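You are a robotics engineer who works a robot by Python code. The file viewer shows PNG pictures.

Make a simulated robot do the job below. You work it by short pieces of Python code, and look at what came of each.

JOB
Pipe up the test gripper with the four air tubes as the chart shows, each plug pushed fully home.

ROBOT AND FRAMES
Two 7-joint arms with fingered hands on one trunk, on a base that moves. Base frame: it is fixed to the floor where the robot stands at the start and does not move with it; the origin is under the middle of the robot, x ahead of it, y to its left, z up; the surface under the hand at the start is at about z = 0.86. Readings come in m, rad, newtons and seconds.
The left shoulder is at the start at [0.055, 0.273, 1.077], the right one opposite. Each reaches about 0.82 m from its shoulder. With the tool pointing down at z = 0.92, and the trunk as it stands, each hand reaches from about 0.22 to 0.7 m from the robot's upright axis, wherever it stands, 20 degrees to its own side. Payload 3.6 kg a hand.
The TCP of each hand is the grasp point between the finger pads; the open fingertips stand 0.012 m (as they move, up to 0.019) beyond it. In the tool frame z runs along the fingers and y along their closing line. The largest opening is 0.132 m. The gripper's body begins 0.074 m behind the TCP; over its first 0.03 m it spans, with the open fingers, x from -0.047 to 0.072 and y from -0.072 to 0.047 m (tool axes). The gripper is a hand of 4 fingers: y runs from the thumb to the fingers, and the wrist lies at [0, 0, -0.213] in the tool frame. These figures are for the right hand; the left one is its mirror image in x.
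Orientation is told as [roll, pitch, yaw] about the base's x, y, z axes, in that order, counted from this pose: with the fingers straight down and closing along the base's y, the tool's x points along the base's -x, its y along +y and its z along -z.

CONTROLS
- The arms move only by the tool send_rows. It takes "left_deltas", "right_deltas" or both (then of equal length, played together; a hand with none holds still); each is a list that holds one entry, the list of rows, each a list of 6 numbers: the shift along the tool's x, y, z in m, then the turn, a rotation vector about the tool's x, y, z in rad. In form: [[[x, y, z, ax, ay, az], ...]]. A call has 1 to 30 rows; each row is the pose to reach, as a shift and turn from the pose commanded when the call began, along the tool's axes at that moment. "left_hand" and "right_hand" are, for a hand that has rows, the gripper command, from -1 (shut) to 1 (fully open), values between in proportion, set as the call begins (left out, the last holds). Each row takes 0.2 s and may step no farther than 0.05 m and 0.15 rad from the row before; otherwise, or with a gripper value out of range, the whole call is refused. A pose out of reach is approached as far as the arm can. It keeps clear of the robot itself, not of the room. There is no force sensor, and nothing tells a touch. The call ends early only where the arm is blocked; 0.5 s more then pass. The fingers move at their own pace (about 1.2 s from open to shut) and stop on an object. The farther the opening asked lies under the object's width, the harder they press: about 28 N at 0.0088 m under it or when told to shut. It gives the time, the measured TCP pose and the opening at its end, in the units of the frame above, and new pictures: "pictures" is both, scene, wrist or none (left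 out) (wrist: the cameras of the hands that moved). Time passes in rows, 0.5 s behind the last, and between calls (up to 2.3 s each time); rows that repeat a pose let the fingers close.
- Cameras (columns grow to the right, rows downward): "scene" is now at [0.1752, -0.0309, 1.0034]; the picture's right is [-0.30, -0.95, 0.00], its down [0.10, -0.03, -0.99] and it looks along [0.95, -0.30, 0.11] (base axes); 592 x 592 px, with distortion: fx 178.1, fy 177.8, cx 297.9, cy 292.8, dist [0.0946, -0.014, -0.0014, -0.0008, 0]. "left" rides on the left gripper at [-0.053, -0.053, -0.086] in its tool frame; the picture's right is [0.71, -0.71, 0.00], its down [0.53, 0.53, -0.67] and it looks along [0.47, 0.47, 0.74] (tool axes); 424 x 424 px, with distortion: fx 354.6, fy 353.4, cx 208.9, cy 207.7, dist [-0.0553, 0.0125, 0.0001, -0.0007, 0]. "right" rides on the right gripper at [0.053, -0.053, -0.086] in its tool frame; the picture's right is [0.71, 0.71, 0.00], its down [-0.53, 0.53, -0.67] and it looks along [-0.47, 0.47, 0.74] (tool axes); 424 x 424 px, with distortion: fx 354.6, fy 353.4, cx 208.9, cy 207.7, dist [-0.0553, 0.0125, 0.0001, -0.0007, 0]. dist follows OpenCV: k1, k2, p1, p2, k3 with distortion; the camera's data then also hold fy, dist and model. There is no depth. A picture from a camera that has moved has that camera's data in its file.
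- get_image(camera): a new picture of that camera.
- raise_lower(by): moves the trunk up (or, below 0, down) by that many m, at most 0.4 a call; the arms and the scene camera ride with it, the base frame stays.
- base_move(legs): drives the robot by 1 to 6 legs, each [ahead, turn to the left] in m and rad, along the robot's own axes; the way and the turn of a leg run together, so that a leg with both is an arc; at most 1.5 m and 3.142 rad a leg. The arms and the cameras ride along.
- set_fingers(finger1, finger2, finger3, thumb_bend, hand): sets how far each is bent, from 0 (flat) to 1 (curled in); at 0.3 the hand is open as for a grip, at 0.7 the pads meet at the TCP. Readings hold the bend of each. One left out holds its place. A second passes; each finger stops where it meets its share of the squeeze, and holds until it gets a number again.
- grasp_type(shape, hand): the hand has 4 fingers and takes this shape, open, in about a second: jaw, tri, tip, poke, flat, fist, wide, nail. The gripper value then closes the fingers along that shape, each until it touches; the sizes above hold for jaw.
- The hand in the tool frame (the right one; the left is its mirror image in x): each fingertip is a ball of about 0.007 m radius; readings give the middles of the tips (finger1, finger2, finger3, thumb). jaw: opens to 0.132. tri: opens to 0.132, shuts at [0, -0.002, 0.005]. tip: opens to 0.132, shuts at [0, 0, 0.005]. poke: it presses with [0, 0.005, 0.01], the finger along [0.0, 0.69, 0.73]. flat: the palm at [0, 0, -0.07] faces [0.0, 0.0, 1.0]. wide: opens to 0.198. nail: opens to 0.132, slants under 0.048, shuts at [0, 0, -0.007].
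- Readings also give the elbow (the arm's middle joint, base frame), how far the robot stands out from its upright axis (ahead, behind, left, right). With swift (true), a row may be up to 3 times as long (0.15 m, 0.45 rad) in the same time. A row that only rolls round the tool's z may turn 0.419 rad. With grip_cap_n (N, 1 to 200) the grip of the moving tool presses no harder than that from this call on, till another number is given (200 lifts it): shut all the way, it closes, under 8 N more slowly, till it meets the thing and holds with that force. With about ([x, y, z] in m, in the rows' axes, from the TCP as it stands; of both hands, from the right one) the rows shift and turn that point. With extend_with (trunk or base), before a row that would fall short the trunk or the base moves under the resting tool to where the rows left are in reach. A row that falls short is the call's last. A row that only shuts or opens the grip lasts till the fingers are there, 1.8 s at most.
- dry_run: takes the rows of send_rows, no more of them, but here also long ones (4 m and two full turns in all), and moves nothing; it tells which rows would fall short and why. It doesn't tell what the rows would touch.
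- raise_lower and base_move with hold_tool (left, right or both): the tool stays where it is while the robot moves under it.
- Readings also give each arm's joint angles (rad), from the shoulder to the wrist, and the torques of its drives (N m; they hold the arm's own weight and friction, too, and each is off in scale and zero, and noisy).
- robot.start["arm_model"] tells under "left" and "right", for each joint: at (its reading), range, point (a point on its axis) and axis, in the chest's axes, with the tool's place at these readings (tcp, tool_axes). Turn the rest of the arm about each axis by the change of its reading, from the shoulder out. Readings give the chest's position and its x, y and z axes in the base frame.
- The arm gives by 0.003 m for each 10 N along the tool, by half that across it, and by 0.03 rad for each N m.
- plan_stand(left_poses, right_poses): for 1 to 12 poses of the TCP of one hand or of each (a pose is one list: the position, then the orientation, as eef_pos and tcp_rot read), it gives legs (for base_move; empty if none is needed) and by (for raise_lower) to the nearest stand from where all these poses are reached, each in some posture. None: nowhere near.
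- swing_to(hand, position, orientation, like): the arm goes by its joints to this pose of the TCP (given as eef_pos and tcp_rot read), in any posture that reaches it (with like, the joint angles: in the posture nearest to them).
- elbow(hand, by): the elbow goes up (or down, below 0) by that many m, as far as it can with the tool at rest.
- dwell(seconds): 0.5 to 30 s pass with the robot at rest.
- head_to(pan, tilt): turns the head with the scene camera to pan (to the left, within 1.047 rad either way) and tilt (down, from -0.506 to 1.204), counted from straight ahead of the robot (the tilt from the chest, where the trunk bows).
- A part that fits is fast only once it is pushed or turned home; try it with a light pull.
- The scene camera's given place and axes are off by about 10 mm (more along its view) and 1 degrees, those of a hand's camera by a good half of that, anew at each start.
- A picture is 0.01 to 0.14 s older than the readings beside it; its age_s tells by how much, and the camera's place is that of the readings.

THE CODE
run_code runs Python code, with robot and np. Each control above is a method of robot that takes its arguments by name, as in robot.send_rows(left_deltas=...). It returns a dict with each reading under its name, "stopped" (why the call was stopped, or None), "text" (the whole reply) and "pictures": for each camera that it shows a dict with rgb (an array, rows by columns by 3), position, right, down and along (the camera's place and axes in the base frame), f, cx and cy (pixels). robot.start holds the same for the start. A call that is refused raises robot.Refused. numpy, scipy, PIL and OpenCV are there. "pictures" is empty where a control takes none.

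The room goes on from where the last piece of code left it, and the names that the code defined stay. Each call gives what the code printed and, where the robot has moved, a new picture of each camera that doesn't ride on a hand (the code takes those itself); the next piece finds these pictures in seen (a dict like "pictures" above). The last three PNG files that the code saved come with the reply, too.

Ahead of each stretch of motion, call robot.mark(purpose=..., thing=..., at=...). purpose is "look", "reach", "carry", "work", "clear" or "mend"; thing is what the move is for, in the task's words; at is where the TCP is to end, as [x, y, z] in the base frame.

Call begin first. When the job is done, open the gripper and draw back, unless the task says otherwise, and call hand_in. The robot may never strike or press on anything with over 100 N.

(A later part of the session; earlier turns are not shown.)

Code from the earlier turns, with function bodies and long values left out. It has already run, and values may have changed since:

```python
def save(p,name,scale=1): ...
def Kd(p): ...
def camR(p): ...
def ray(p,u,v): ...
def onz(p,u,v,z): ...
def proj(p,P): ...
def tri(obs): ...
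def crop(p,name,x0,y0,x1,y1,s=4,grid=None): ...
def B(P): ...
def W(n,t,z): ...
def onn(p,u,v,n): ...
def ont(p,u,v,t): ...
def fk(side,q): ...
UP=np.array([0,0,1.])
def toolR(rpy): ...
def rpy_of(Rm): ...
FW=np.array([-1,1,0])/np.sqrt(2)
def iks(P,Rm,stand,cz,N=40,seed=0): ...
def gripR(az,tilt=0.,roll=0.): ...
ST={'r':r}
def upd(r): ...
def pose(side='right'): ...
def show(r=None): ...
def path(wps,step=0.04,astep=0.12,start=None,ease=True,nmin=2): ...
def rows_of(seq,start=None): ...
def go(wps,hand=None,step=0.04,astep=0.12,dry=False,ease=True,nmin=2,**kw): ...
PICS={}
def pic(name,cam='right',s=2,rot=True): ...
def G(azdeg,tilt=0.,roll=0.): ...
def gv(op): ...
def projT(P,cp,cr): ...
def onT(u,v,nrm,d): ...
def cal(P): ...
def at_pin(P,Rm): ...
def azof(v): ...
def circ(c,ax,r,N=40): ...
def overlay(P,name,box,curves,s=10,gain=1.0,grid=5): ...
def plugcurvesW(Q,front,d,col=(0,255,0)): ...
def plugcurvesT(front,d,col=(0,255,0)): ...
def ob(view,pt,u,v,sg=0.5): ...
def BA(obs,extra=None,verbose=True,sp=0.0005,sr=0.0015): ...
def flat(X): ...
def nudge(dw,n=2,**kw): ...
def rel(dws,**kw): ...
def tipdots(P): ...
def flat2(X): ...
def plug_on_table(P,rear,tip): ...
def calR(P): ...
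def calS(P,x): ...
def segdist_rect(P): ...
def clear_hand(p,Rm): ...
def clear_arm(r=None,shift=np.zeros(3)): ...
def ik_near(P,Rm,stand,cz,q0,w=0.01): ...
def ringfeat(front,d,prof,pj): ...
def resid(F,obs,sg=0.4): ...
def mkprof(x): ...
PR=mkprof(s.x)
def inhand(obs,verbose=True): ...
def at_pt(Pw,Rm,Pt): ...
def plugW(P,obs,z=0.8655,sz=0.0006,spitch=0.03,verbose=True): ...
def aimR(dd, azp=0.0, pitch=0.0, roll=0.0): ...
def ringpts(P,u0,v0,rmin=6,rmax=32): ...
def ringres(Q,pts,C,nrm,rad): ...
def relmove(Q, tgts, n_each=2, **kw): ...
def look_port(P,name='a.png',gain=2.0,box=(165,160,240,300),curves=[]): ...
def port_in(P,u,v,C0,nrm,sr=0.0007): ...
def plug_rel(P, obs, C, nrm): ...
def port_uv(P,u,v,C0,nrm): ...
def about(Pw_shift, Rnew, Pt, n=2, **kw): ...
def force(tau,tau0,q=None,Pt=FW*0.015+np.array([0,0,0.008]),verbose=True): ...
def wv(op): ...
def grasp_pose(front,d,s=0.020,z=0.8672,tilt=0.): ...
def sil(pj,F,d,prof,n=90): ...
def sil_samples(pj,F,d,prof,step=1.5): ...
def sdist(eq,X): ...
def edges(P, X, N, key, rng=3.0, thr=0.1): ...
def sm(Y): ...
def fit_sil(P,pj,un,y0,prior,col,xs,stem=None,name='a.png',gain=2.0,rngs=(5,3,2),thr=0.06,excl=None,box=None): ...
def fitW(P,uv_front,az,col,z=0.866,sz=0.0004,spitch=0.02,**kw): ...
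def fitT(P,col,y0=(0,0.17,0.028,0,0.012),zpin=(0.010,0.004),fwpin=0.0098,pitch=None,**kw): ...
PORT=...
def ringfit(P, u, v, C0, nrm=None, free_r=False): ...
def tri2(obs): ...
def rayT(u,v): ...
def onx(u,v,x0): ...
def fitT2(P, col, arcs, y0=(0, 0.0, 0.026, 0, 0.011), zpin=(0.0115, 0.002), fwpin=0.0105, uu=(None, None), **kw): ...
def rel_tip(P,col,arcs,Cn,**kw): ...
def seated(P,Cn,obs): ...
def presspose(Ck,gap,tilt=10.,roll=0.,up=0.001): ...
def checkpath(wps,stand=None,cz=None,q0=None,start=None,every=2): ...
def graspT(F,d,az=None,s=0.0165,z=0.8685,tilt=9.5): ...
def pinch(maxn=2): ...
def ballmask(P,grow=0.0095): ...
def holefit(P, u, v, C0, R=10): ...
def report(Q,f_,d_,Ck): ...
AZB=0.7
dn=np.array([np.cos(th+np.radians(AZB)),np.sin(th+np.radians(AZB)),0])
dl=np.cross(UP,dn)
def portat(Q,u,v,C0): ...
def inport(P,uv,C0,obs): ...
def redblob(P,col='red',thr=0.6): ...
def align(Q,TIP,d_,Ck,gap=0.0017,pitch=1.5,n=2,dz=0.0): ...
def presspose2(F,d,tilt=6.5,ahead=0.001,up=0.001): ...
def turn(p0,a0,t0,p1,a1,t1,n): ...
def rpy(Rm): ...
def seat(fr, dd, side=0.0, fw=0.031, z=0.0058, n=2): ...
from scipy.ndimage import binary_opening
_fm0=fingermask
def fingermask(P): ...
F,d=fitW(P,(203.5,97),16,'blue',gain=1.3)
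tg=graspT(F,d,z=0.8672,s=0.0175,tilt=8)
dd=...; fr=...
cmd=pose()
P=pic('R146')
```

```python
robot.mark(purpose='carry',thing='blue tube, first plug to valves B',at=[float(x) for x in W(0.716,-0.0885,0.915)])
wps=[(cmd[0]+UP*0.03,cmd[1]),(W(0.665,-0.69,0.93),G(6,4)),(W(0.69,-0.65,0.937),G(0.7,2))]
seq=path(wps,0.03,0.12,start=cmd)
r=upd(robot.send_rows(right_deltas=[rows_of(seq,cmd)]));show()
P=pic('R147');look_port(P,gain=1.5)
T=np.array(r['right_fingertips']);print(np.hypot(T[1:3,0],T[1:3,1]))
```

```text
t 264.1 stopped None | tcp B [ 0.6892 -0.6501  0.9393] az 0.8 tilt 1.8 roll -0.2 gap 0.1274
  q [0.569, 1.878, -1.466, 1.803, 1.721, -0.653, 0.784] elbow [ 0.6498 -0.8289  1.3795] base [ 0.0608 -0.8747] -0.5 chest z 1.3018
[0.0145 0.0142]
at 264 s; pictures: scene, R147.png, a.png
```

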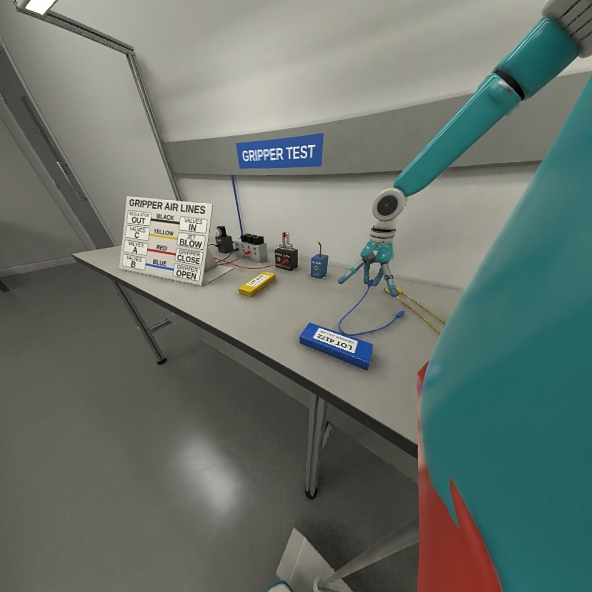

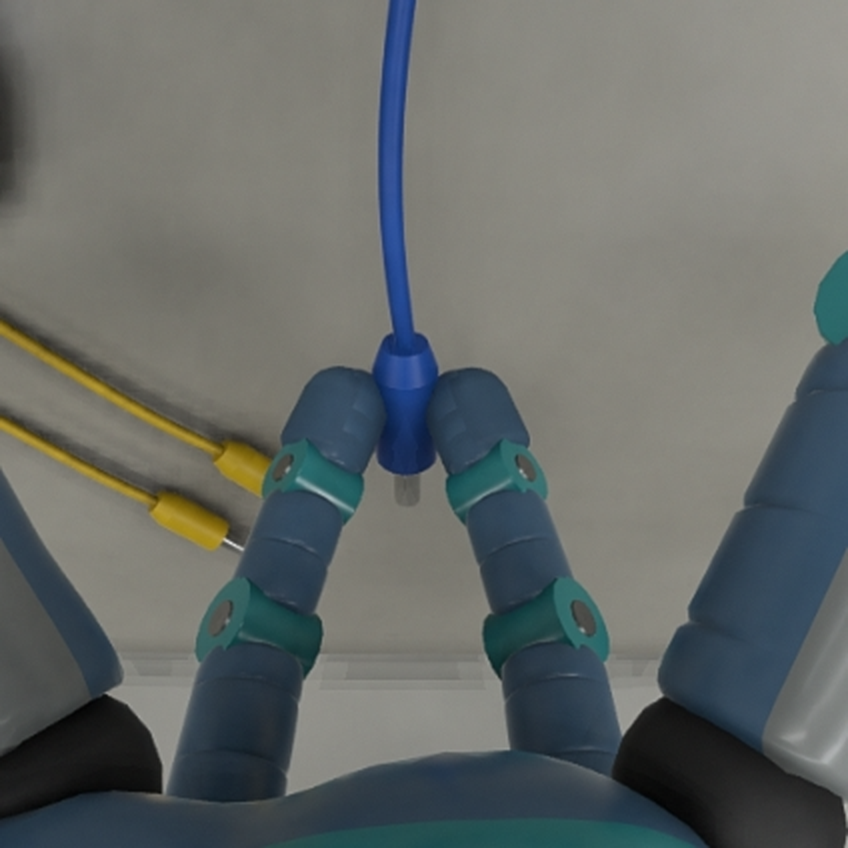

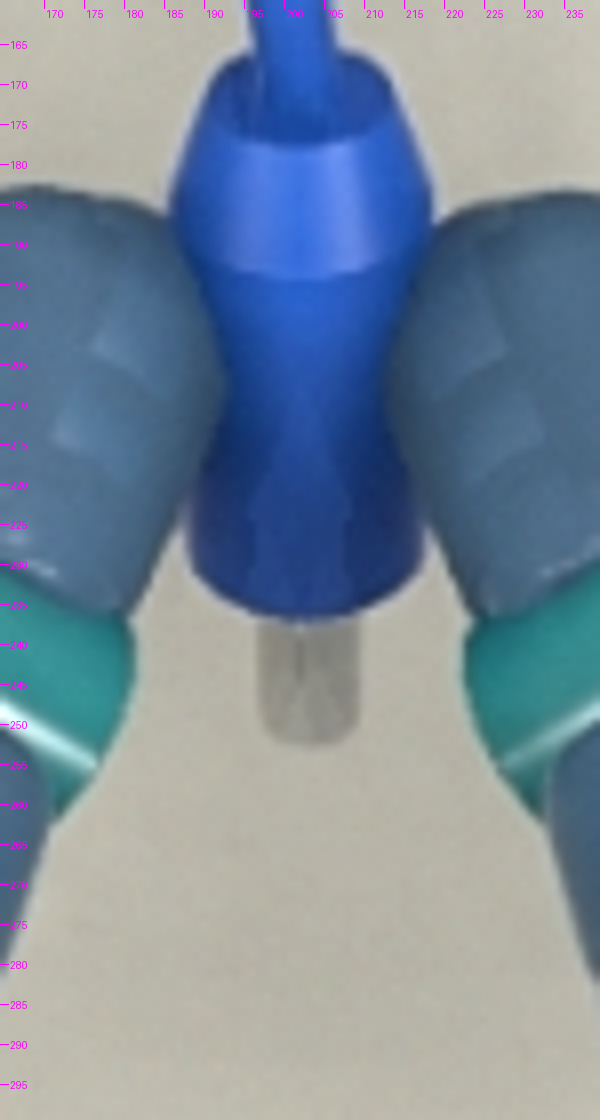

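```python
r=upd(robot.base_move(legs=[[0.41,0]]));show()
P=pic('R148');look_port(P,gain=1.5)
T=np.array(r['right_fingertips']);print(np.hypot(T[1:3,0],T[1:3,1]))
checkpath([(W(0.695,-0.15,0.937),G(0.7,2)),(W(0.712,-0.0885,0.916),G(0.7,2))])
```

```text
t 267.0 stopped None | tcp B [ 0.691  -0.2438  0.938 ] az 1.1 tilt 1.9 roll -0.1 gap 0.1274
  q [0.571, 1.878, -1.466, 1.805, 1.716, -0.653, 0.787] elbow [ 0.6533 -0.4208  1.3779] base [ 0.0653 -0.4673] -0.33 chest z 1.3013
[0.0145 0.0151]
[ 0.69  -0.231  0.938] az 1 f1 0.116 forearm 0.144 err 0.0 q [ 0.58  1.85 -1.46  1.78  1.71 -0.68  0.8 ] elbow [ 0.65 -0.42  1.37]
[ 0.691 -0.182  0.938] az 1 wrist 0.088 forearm 0.101 err 0.0001 q [ 0.66  1.74 -1.41  1.65  1.72 -0.8   0.8 ] elbow [ 0.65 -0.39  1.35]
[ 0.698 -0.135  0.935] az 1 wrist 0.056 forearm 0.069 err 0.0001 q [ 0.72  1.62 -1.39  1.48  1.74 -0.89  0.76] elbow [ 0.65 -0.36  1.32]
[ 0.709 -0.096  0.92 ] az 1 wrist 0.044 forearm 0.057 err 0.0001 q [ 0.76  1.48 -1.37  1.26  1.77 -0.95  0.67] elbow [ 0.64 -0.33  1.29]
[ 0.712 -0.089  0.916] az 1 wrist 0.044 forearm 0.057 err 0.0001 q [ 0.77  1.44 -1.37  1.2   1.78 -0.96  0.64] elbow [ 0.64 -0.32  1.29]
at 267 s; pictures: scene, R148.png, a.png
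```

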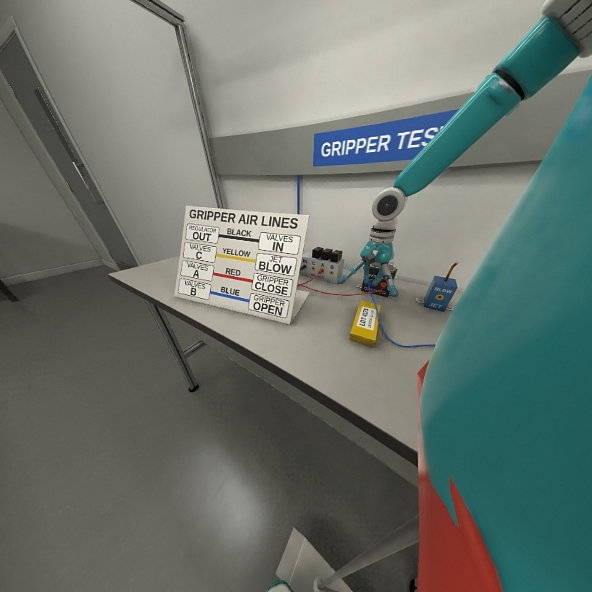

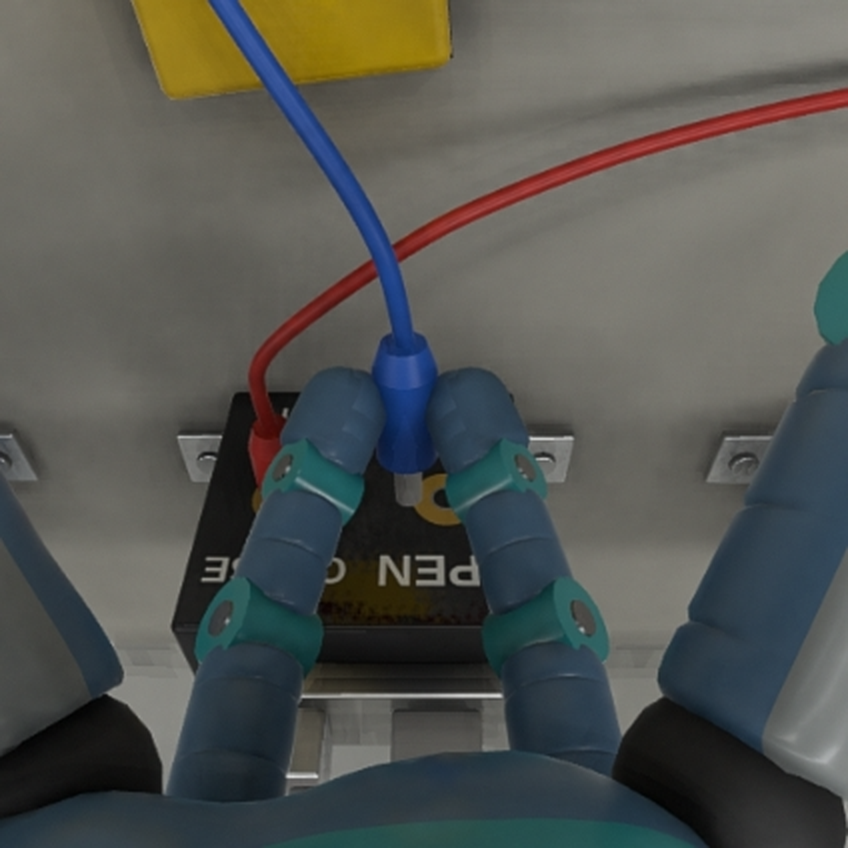

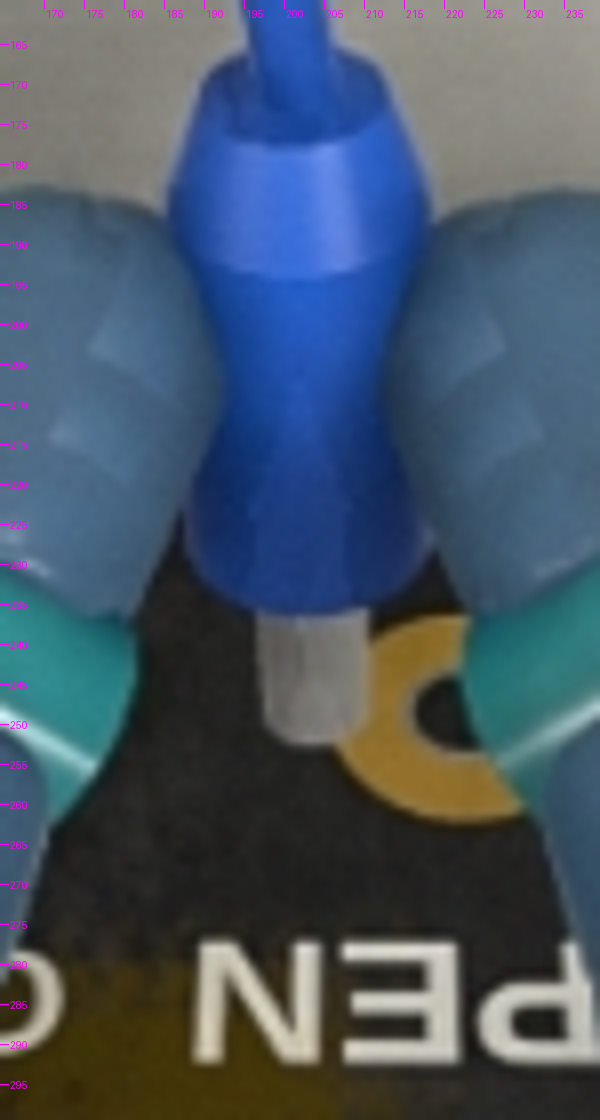

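```python
f_,d_=fitT2(P,'blue',(177.7,194,236.6,252.7),uu=(196.8,210.3),excl=ballmask(P,0.0075),gain=1.3)
TIP=f_+d_*PR[3][0]
Rm=aimR(d_,AZB,1.5)
print(PORT)
tg=at_pt(PORT['B']-dn*0.007+UP*0.001,Rm,TIP) if np.ndim(PORT['B'])==1 and abs(B(PORT['B'])[0]-0.758)<0.01 else None
print(B(tg[0]), clear_hand(*tg))
```

```text
edge pts 37 rms px 0.18 mean 0.01 sd [0.0048 0.0148 0.0007 0.0001 0.0006]
yaw 0.6 level at tilt -2.2 front fw/side/z [0.0262 0.0001 0.0129] axis at pinch side/z -0.0001 0.0135 arc res [-0.   0.6  0.4  0.7  0.4 -0.1]
hand az 0.1 tilt -0.7
{'OUT': array([ 0.7725, -0.0042,  0.9035]), 'IN': array([ 0.7437, -0.1361,  0.904 ]), 'C': array([ 0.7361, -0.1754,  0.9035]), 'A': array([ 0.7283, -0.215 ,  0.9038]), 'B': array([ 0.7199, -0.2532,  0.9032]), 'OPEN': array([ 0.6901, -0.395 ,  0.9034]), 'CLOSE': array([ 0.6819, -0.4373,  0.9036]), 'BLOW': array([ 0.649 , -0.5812,  0.9035])}
[ 0.7121 -0.0889  0.9171] {'wrist': 0.054, 'neck': 0.076, 'palm': 0.093, 'cam': 0.048, 'f1': 0.122, 'th': 0.138}
at 267 s; pictures: a.png
```

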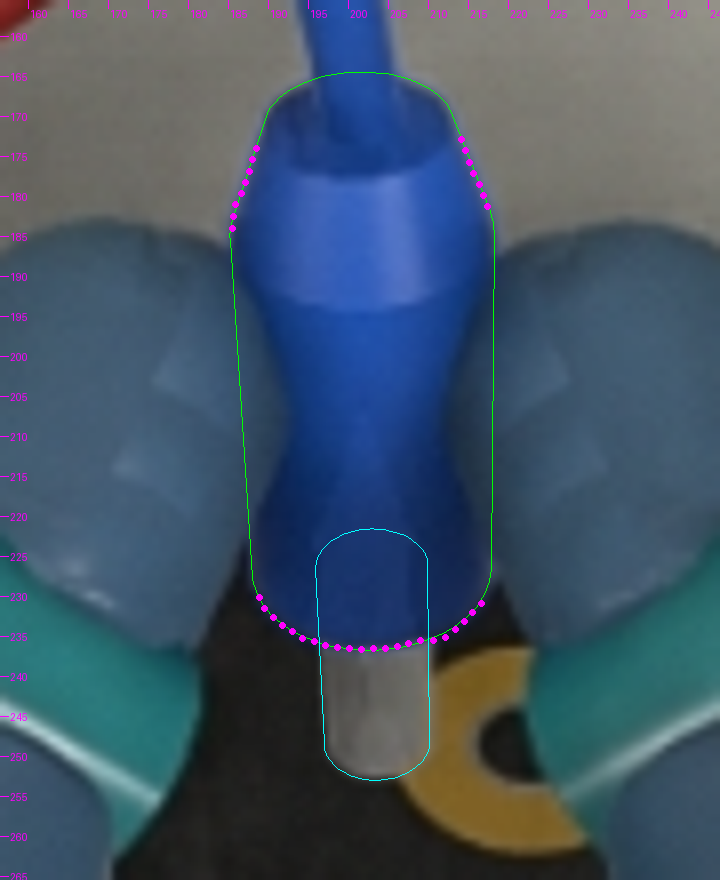

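```python
Rm=aimR(d_,AZB,2.5);tg=at_pt(PORT['B']-dn*0.007+UP*0.001,Rm,TIP)
go([(W(0.694,-0.15,0.936),Rm),(W(0.703,-0.098,0.922),Rm),tg],step=0.04)
P=pic('R149');look_port(P,gain=1.3)
T=np.array(ST['r']['right_fingertips']);print(np.hypot(T[1:3,0],T[1:3,1]))
```

```text
hand az 0.1 tilt 0.3
t 268.7 stopped None | tcp B [ 0.7117 -0.0886  0.9153] az -0.0 tilt 0.3 roll -0.0 gap 0.1274
  q [0.74, 1.44, -1.318, 1.178, 1.803, -0.99, 0.611] elbow [ 0.6394 -0.3245  1.2834] base [ 0.0653 -0.4674] -0.33 chest z 1.3013
[0.0145 0.0151]
at 269 s; pictures: scene, R149.png, a.png
```

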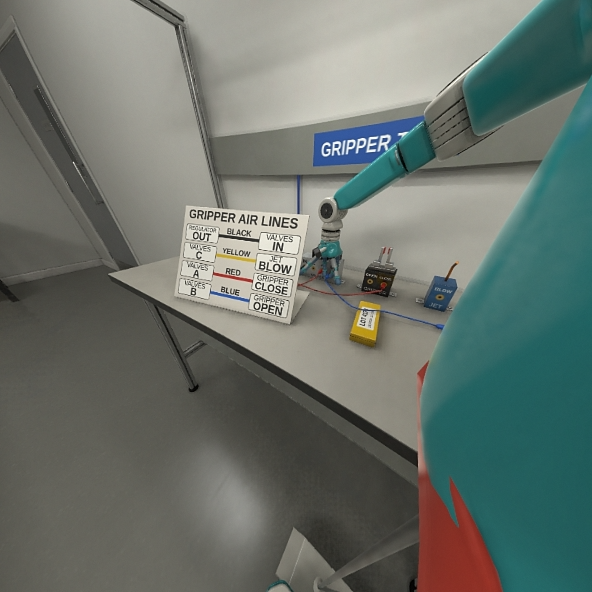

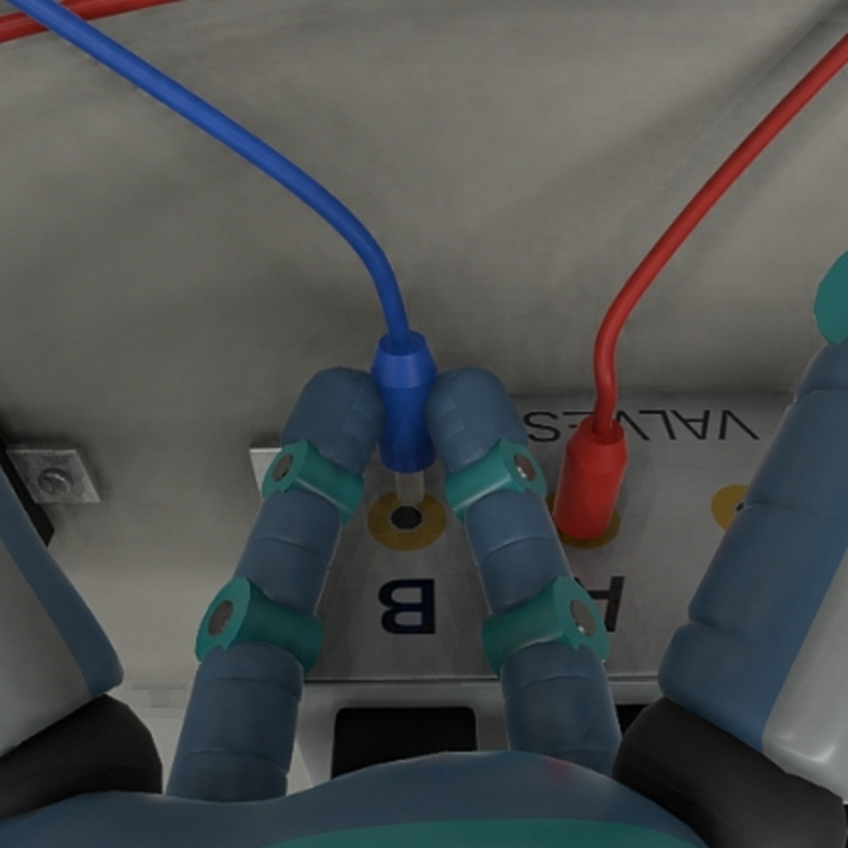

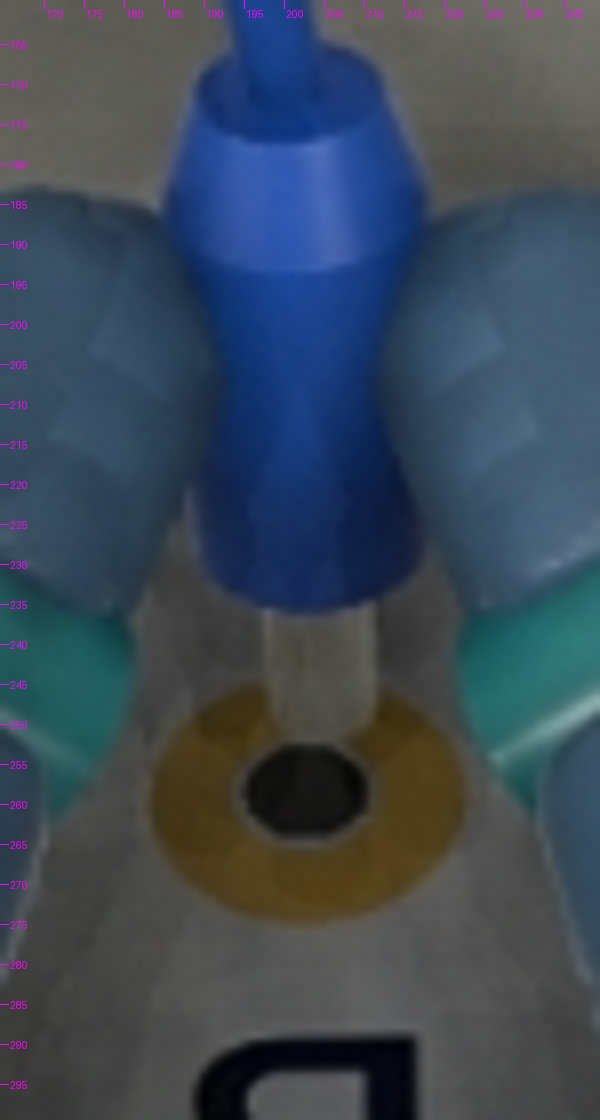

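```python
Q=cal(P)
f_,d_=fitT2(P,'blue',(177.3,193.6,236.2,252.6),uu=(197.7,211.5),excl=ballmask(P,0.0075),gain=1.3)
Ch,rh=holefit(P,202.7,258.3,PORT['B']);print('hole',B(Ch),rh,proj(Q,Ch[None]))
Cr,rr_,n_,uv=ringfit(P,203,259,PORT['B']);print('ring',B(Cr),rr_,n_,uv)
o=ray(Q,203,259)[0]
print('depth by hole',B(o+(Ch-o)*0.003325/rh),'by ring',B(o+(Cr-o)*0.0087/rr_))
TIP=report(Q,f_,d_,Ch)
```

```text
edge pts 39 rms px 0.11 mean -0.04 sd [0.0054 0.0134 0.0007 0.0001 0.0006]
yaw 1.6 level at tilt -2.4 front fw/side/z [0.0265 0.0003 0.0134] axis at pinch side/z -0.0002 0.0141 arc res [-0.3  0.2 -0.1 -0.4  0.8 -0.5]
hole [ 0.758  -0.0887  0.9039] 0.0033215738317137855 [[202.771  258.3416]]
ring [ 0.758  -0.0887  0.9042] 0.008697079963777119 55 [202.9328 258.8638]
depth by hole [ 0.7581 -0.0887  0.9038] by ring [ 0.758  -0.0887  0.9042]
tcp [ 0.7119 -0.0885  0.9161] port [ 0.758  -0.0887  0.9039] | tip-port fwd/left/up mm [-6.6  1.  -0.5] plug yaw 1.7 pitch 2.7
at 269 s; pictures: a.png
```

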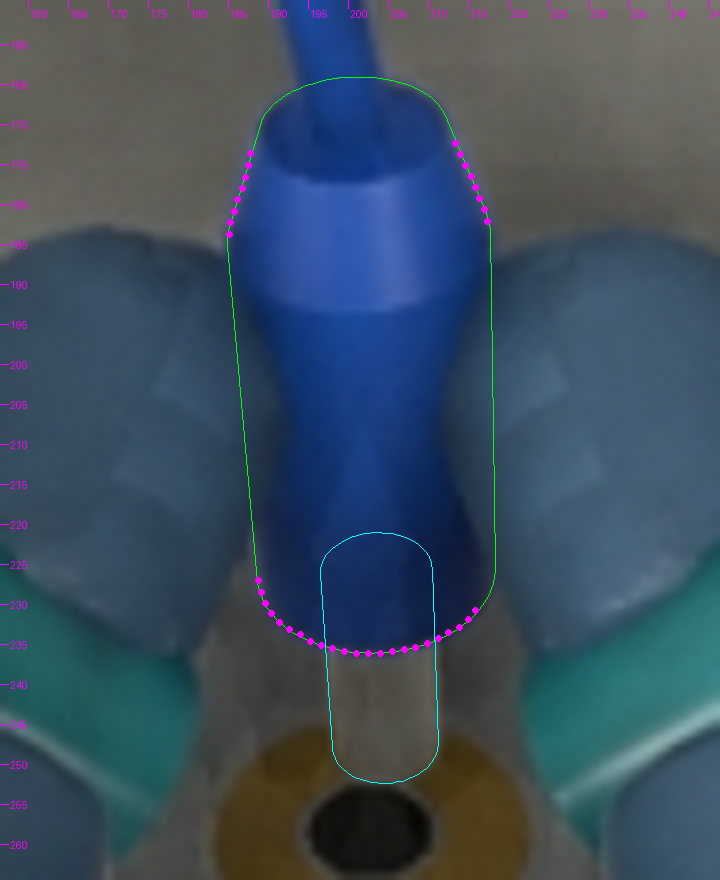

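```python
Ck=Ch
tg=align(Q,TIP,d_,Ck,pitch=2.5)
P=pic('R150');look_port(P,gain=1.5,box=(170,200,240,290))
tau0=np.array(ST['r']['right_drive torques']) if 'right_drive torques' in ST['r'] else None
print([k for k in ST['r'] if 'torq' in k])
```

```text
t 269.5 stopped None | tcp B [ 0.7168 -0.088   0.9167] az -0.8 tilt 0.3 roll -0.0 gap 0.1274
  q [0.74, 1.433, -1.314, 1.148, 1.812, -1.0, 0.602] elbow [ 0.639  -0.3266  1.2814] base [ 0.0653 -0.4673] -0.33 chest z 1.3013
['left_joint torques', 'right_joint torques']
at 270 s; pictures: scene, R150.png, a.png
```

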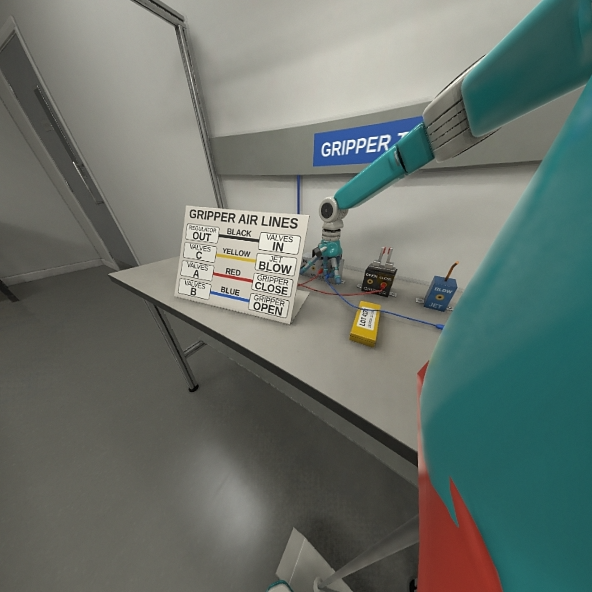

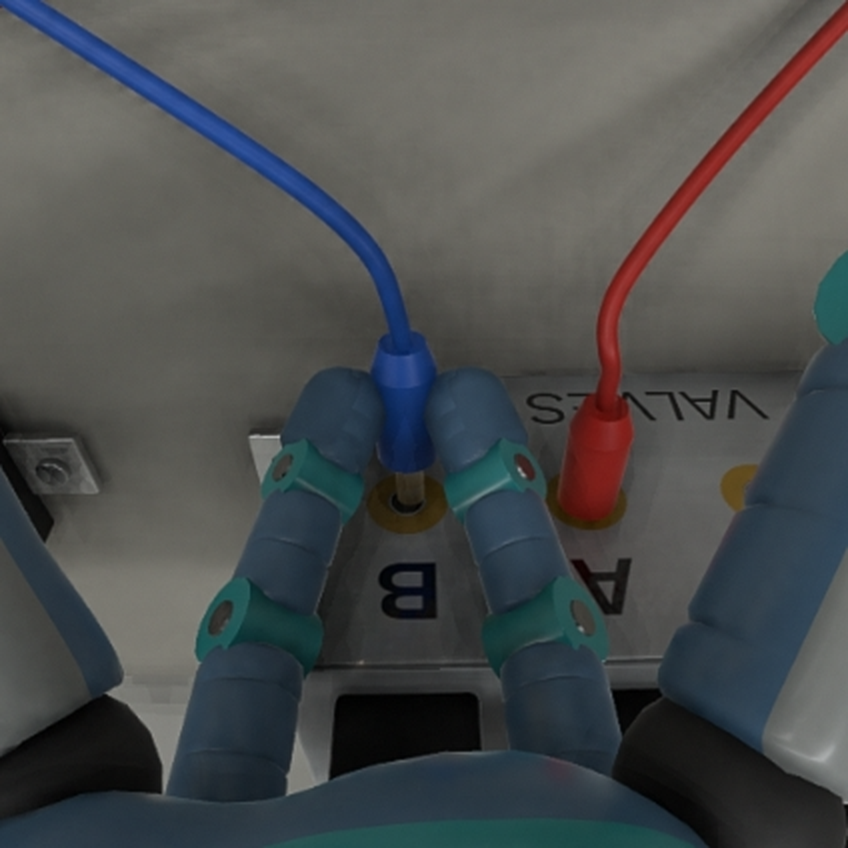

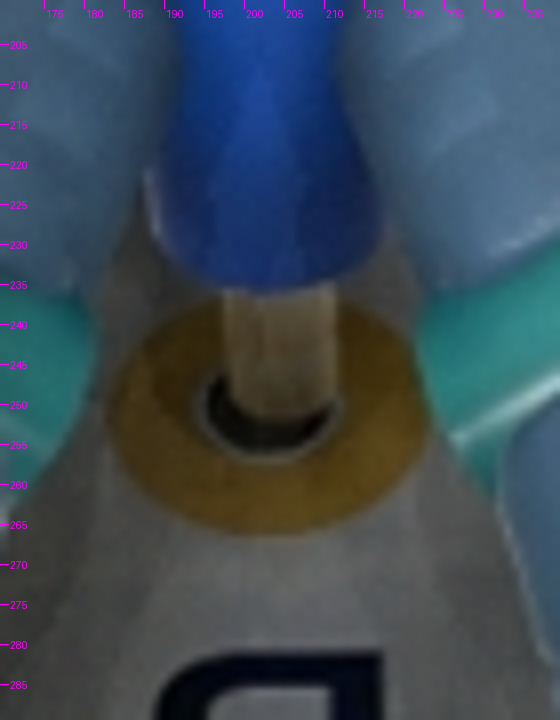

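```python
Q=cal(P);tau0=np.array(ST['r']['right_joint torques'])
Cr,rr_,n_,uv=ringfit(P,203.2,250.5,Ck);print('ring',B(Cr),rr_,n_,uv)
Ck2=portat(Q,203.15,250.05,Ck)
f_,d_=fitT2(P,'blue',(177.3,193.6,236.2,252.4),uu=(197.7,211.5),excl=ballmask(P,0.0075),gain=1.3)
TIP=report(Q,f_,d_,Ck2)
```

```text
ring [ 0.758  -0.089   0.9046] 0.008724803601056617 44 [203.355  250.4527]
edge pts 39 rms px 0.11 mean -0.03 sd [0.0053 0.0129 0.0007 0.0001 0.0006]
yaw 1.7 level at tilt -2.4 front fw/side/z [0.0265 0.0003 0.0135] axis at pinch side/z -0.0002 0.0141 arc res [-0.1  0.4 -0.1  0.   0.9 -0.3]
tcp [ 0.717  -0.0885  0.917 ] port [ 0.758  -0.0891  0.9043] | tip-port fwd/left/up mm [-1.5  0.7 -0.1] plug yaw 0.9 pitch 2.7
at 270 s; pictures: a.png
```

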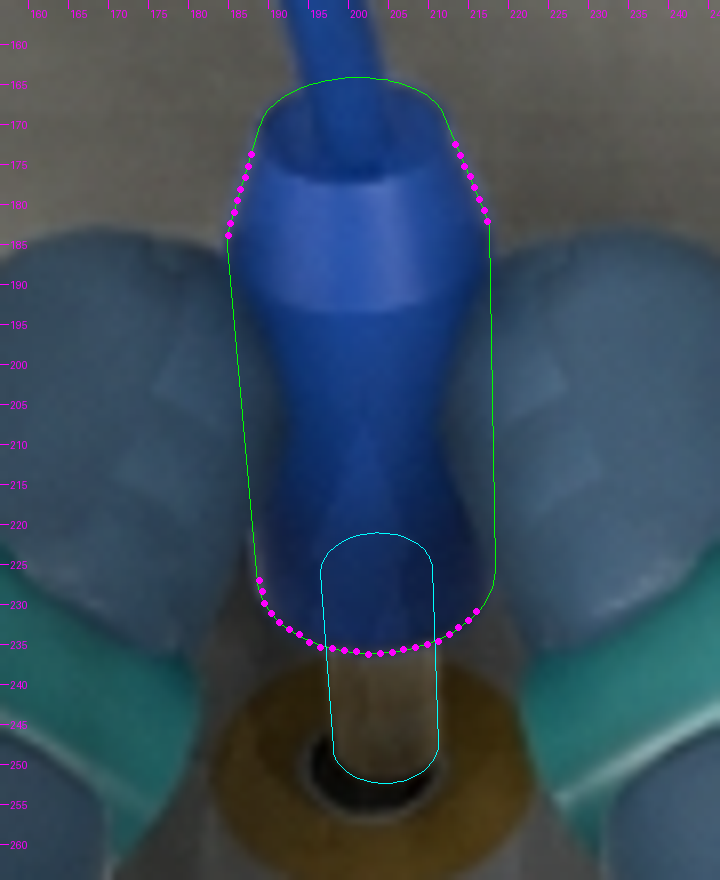

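```python
robot.mark(purpose='work',thing='blue plug into valves B',at=[float(x) for x in pose()[0]+dn*0.009])
e=-dl*0.0007+UP*0.0004
r=rel([e+dn*0.0003,e+dn*0.003,e+dn*0.0065+UP*0.0002,e+dn*0.010+UP*0.0004,e+dn*0.0135+UP*0.0006])
force(r['right_joint torques'],tau0)
P=pic('R151');look_port(P,gain=1.5,box=(165,160,240,290))
T=np.array(ST['r']['right_fingertips']);print(np.hypot(T[1:3,0],T[1:3,1]))
```

```text
t 271.0 stopped None | tcp B [ 0.7265 -0.0897  0.9178] az -0.7 tilt -0.3 roll 0.0 gap 0.1274
  q [0.731, 1.421, -1.297, 1.087, 1.845, -1.019, 0.536] elbow [ 0.6366 -0.3253  1.2782] base [ 0.0653 -0.4674] -0.33 chest z 1.3028
force on plug fwd/left/up [ 7.5  0.3 -1.1] resid [-0.5 -0.1  0.1 -0.3  0.1 -0.  -0.1]
[0.0134 0.0138]
at 271 s; pictures: scene, R151.png, a.png
```

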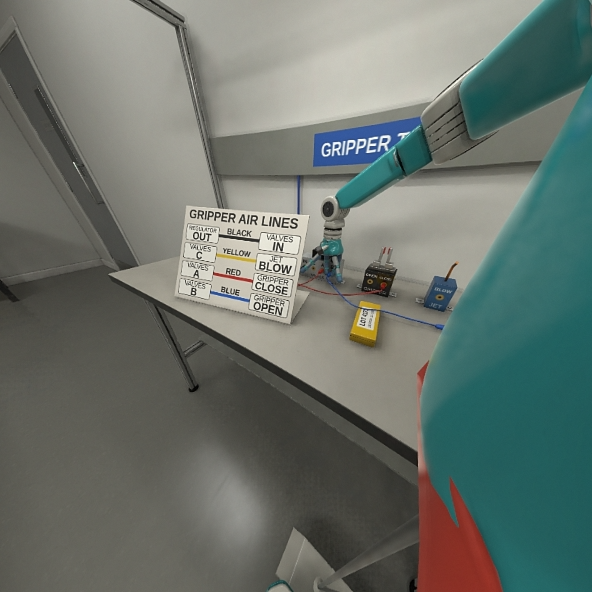

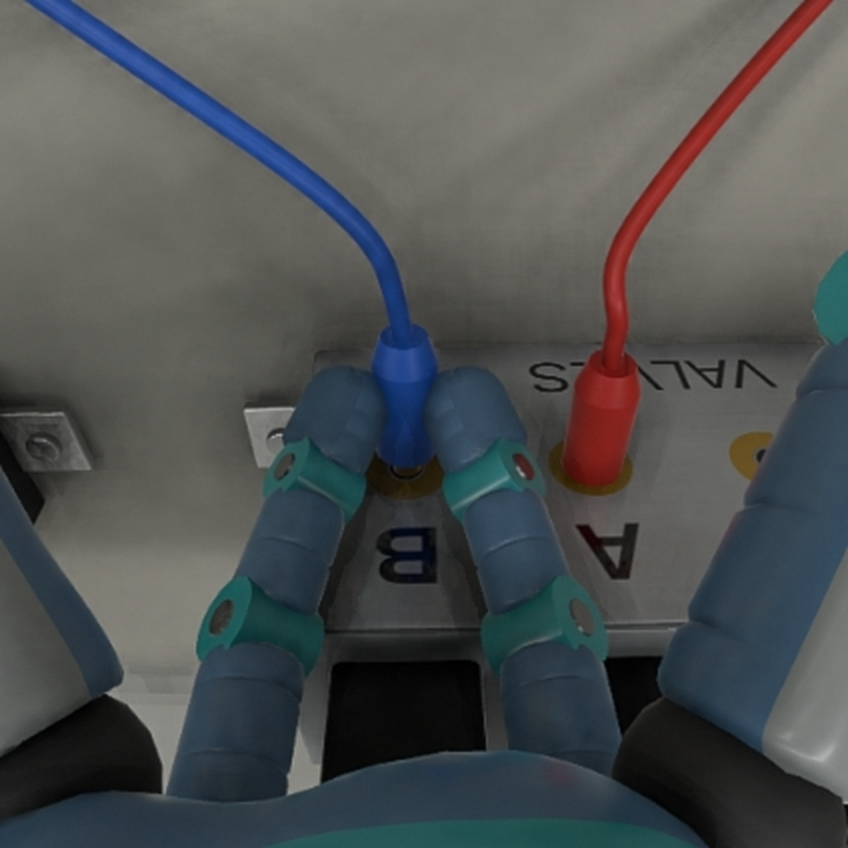

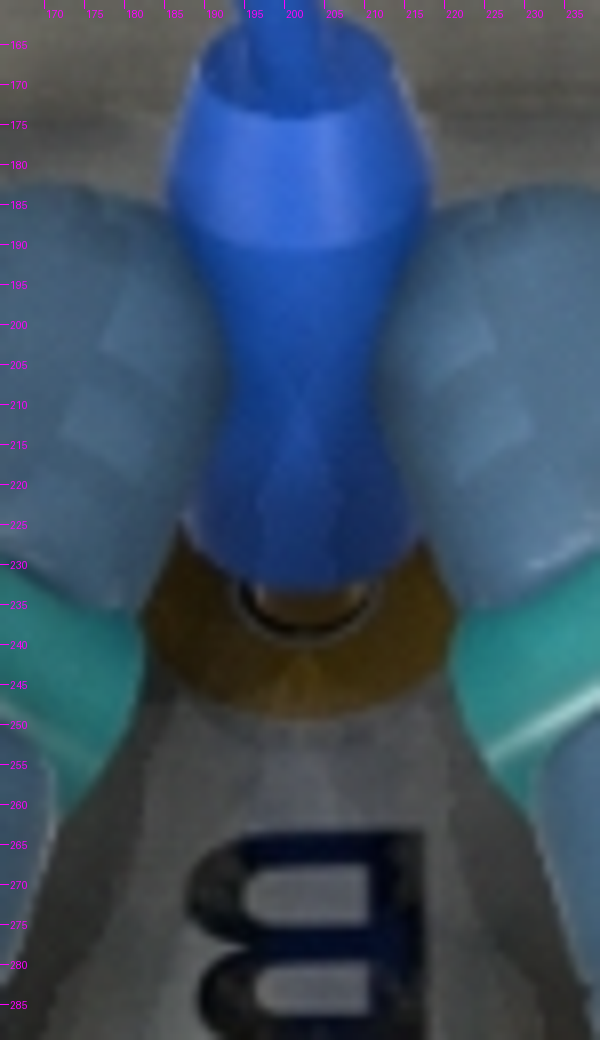

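```python
Q,Ck3,F,d=inport(P,(202.5,232.9),Ck2,[(174.4,189.5,214),(190.6,185.2,218.2),(233.0,None,None)])
```

```text
gap mm 6.2 +- 0.5 off left/up mm [-0.06  0.09] yaw(left) -1.7 pitch(up) 0.9 chi2 4.0
port [ 0.758  -0.0899  0.9038] front in hand fw/side/z [ 0.0255 -0.0002  0.0144] tcp to face 0.0316
at 271 s; pictures: none, as the robot has not moved
```

```python
import linecache
ks=[k for k in linecache.cache if not k.endswith('.py')]
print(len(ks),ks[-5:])
out=[]
for k in ks:
    src=''.join(linecache.cache[k][2])
    if 'presspose2' in src or '-0.93' in src or 'finger1=0.6' in src: out.append((k,src))
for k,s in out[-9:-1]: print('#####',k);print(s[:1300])
```

```text
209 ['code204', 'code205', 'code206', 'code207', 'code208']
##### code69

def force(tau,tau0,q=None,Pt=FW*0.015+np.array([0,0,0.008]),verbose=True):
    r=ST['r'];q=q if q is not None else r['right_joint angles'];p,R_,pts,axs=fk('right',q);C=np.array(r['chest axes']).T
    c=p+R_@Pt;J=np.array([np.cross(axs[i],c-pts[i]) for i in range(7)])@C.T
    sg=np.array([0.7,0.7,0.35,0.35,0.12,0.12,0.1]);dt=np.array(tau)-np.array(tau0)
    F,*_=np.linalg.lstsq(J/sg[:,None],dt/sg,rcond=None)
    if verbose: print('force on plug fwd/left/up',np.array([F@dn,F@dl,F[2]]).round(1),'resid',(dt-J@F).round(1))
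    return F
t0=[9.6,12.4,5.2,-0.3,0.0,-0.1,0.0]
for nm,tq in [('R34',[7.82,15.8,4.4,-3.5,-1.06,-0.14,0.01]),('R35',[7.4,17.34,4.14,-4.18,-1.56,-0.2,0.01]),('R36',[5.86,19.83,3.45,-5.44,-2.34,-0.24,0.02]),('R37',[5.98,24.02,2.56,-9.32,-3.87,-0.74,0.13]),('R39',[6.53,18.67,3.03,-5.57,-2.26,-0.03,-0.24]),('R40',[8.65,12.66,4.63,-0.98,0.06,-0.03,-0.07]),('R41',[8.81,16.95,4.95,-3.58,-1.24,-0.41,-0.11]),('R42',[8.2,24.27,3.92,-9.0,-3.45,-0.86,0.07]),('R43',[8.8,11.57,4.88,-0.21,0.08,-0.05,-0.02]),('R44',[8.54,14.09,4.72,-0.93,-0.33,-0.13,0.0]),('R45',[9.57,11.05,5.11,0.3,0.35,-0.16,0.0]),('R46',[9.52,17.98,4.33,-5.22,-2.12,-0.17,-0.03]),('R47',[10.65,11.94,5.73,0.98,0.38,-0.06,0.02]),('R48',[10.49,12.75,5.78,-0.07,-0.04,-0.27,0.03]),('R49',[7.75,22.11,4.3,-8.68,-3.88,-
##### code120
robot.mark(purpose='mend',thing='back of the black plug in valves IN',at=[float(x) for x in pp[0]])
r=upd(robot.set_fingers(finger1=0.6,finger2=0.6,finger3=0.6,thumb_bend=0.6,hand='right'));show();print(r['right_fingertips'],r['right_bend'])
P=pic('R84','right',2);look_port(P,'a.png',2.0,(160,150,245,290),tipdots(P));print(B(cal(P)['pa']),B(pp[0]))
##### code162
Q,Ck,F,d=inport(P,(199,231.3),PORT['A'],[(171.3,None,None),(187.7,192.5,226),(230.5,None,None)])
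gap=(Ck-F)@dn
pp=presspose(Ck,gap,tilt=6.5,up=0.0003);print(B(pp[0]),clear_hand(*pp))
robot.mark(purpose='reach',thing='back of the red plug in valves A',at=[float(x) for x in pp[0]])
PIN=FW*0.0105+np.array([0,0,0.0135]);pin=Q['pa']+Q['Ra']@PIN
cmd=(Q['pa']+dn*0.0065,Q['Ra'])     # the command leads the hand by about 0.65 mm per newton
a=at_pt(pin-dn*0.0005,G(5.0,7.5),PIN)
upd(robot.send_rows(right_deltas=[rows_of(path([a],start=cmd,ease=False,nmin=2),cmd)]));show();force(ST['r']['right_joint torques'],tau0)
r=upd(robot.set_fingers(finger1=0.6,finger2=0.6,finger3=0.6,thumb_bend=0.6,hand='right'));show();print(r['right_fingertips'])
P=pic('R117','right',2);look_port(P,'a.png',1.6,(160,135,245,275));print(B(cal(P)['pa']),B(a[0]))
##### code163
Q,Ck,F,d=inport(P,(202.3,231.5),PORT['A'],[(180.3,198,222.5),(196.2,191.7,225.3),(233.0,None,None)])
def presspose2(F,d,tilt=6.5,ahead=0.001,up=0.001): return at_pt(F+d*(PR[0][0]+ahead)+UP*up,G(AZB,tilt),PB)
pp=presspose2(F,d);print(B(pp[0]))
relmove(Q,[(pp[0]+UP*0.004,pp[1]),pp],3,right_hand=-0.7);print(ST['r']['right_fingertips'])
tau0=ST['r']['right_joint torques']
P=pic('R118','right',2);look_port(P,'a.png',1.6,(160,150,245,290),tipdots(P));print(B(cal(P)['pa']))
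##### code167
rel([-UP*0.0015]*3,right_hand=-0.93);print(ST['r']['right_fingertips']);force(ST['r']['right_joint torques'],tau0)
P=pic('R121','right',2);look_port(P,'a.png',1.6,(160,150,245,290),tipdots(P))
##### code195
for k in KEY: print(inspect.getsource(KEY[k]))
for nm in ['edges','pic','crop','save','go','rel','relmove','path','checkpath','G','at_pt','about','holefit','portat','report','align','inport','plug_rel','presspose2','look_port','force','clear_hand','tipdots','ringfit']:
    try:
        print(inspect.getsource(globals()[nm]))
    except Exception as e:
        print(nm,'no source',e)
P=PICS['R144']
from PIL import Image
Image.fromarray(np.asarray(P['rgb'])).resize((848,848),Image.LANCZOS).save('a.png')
at 271 s; pictures: none, as the robot has not moved
```

```python
Ck=Ck3
pp=presspose2(F,d,ahead=-0.0038,up=0.0);print(B(pp[0]),clear_hand(*pp))
robot.mark(purpose='reach',thing='back of the blue plug in valves B',at=[float(x) for x in pp[0]])
PIN=FW*0.0100+np.array([0,0,0.014]);pin=Q['pa']+Q['Ra']@PIN
cmd=(Q['pa']+dn*0.004,Q['Ra'])
a=at_pt(pin-dn*0.0003,G(0.0,5.0),PIN)
upd(robot.send_rows(right_deltas=[rows_of(path([a],start=cmd,ease=False,nmin=2),cmd)]));show();force(ST['r']['right_joint torques'],tau0)
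r=upd(robot.set_fingers(finger1=0.6,finger2=0.6,finger3=0.6,thumb_bend=0.6,hand='right'));show();print(r['right_fingertips'])
P=pic('R152');look_port(P,'a.png',1.5,(160,150,245,290));print(B(cal(P)['pa']),B(a[0]))
```

```text
[ 0.7093 -0.0894  0.9075] {'wrist': 0.025, 'neck': 0.061, 'palm': 0.085, 'cam': 0.045, 'f1': 0.127, 'th': 0.143}
t 271.8 stopped None | tcp B [ 0.7251 -0.0892  0.9185] az 0.1 tilt 5.1 roll -0.0 gap 0.1274
  q [0.78, 1.449, -1.388, 1.199, 1.723, -0.951, 0.684] elbow [ 0.6398 -0.3214  1.2885] base [ 0.0653 -0.4674] -0.33 chest z 1.3041
force on plug fwd/left/up [ 2.5  0.8 -2. ] resid [-0.4 -0.3  0.2 -0.2  0.  -0.   0. ]
t 273.0 stopped None | tcp B [ 0.722  -0.0898  0.9169] az 0.1 tilt 5.1 roll -0.0 gap 0.0453
  q [0.78, 1.449, -1.389, 1.21, 1.717, -0.949, 0.693] elbow [ 0.6398 -0.3214  1.2885] base [ 0.0653 -0.4674] -0.33 chest z 1.304
[[0.0535, 0.0, 0.0113], [0.0001, 0.0275, 0.0089], [-0.0272, 0.0006, 0.0087], [0.0004, -0.025, 0.0066]]
[ 0.7215 -0.0894  0.916 ] [ 0.7248 -0.0894  0.9174]
at 273 s; pictures: scene, R152.png, a.png
```

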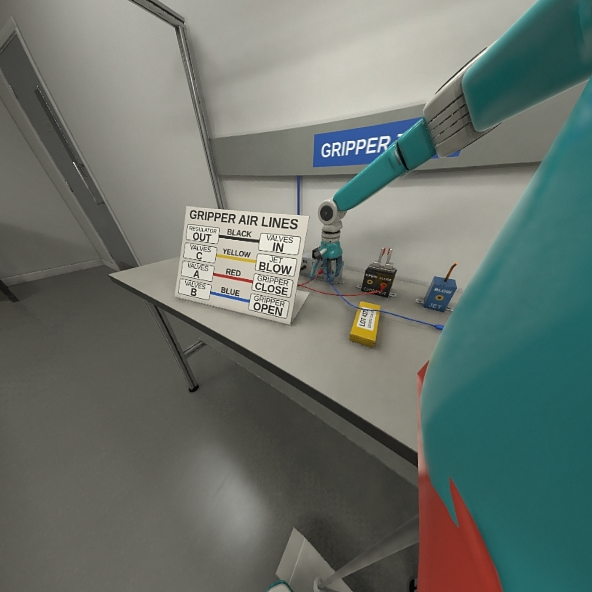

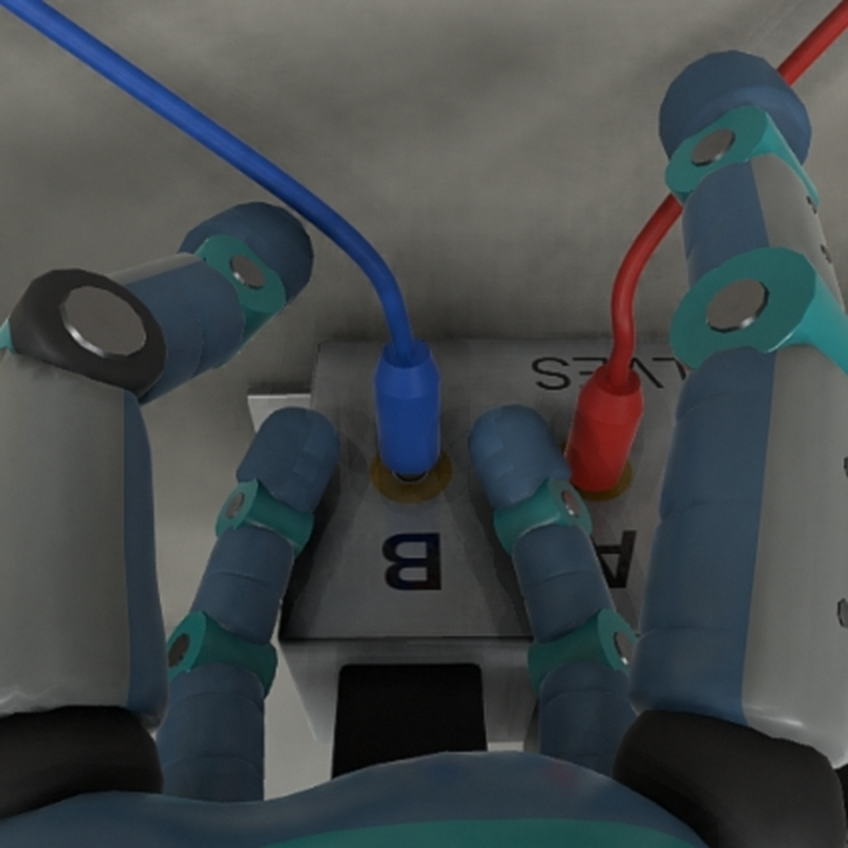

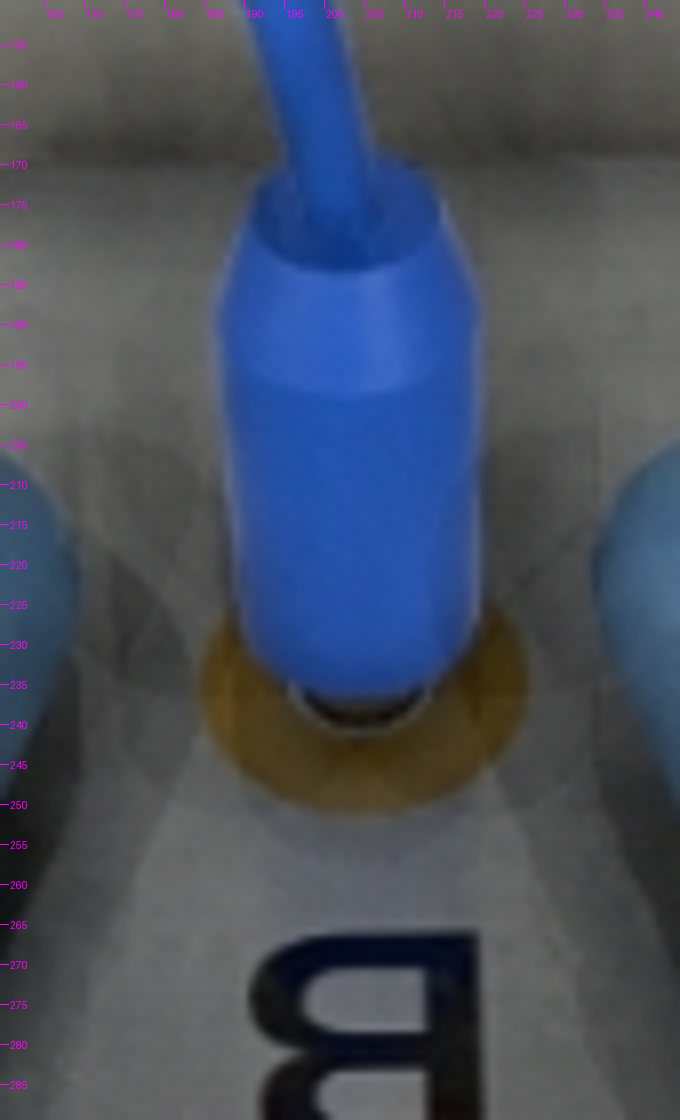

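```python
Q,Ck,F,d=inport(P,(204.6,234.7),PORT['B'],[(183.6,191,214.8),(198.8,186.8,219.6),(236.6,189.3,219.3)])
pp=presspose2(F,d,ahead=-0.0038,up=-0.0008);print(B(pp[0]),clear_hand(*pp))
relmove(Q,[(pp[0]+UP*0.005,pp[1]),pp],3,right_hand=-0.72);print(ST['r']['right_fingertips'])
tau0=ST['r']['right_joint torques']
P=pic('R153');look_port(P,'a.png',1.5,(160,170,245,300),tipdots(P));print(B(cal(P)['pa']))
```

```text
gap mm 6.4 +- 0.5 off left/up mm [-0.01  0.19] yaw(left) 0.0 pitch(up) 1.7 chi2 5.6
port [ 0.758  -0.0887  0.9025] front in hand fw/side/z [0.0288 0.0006 0.0161] tcp to face 0.0365
[ 0.7091 -0.0893  0.9051] {'wrist': 0.025, 'neck': 0.062, 'palm': 0.086, 'cam': 0.046, 'f1': 0.128, 'th': 0.144}
t 274.1 stopped None | tcp B [ 0.7118 -0.0896  0.9065] az 0.1 tilt 6.7 roll 0.2 gap 0.0353
  q [0.78, 1.44, -1.407, 1.258, 1.644, -0.922, 0.785] elbow [ 0.6389 -0.3222  1.2882] base [ 0.0653 -0.4674] -0.33 chest z 1.304
[[0.0414, -0.0009, 0.0049], [-0.0002, 0.0209, 0.0047], [-0.0204, 0.0, 0.0054], [0.0004, -0.0202, 0.0053]]
[ 0.7119 -0.0897  0.907 ]
at 274 s; pictures: scene, R153.png, a.png
```

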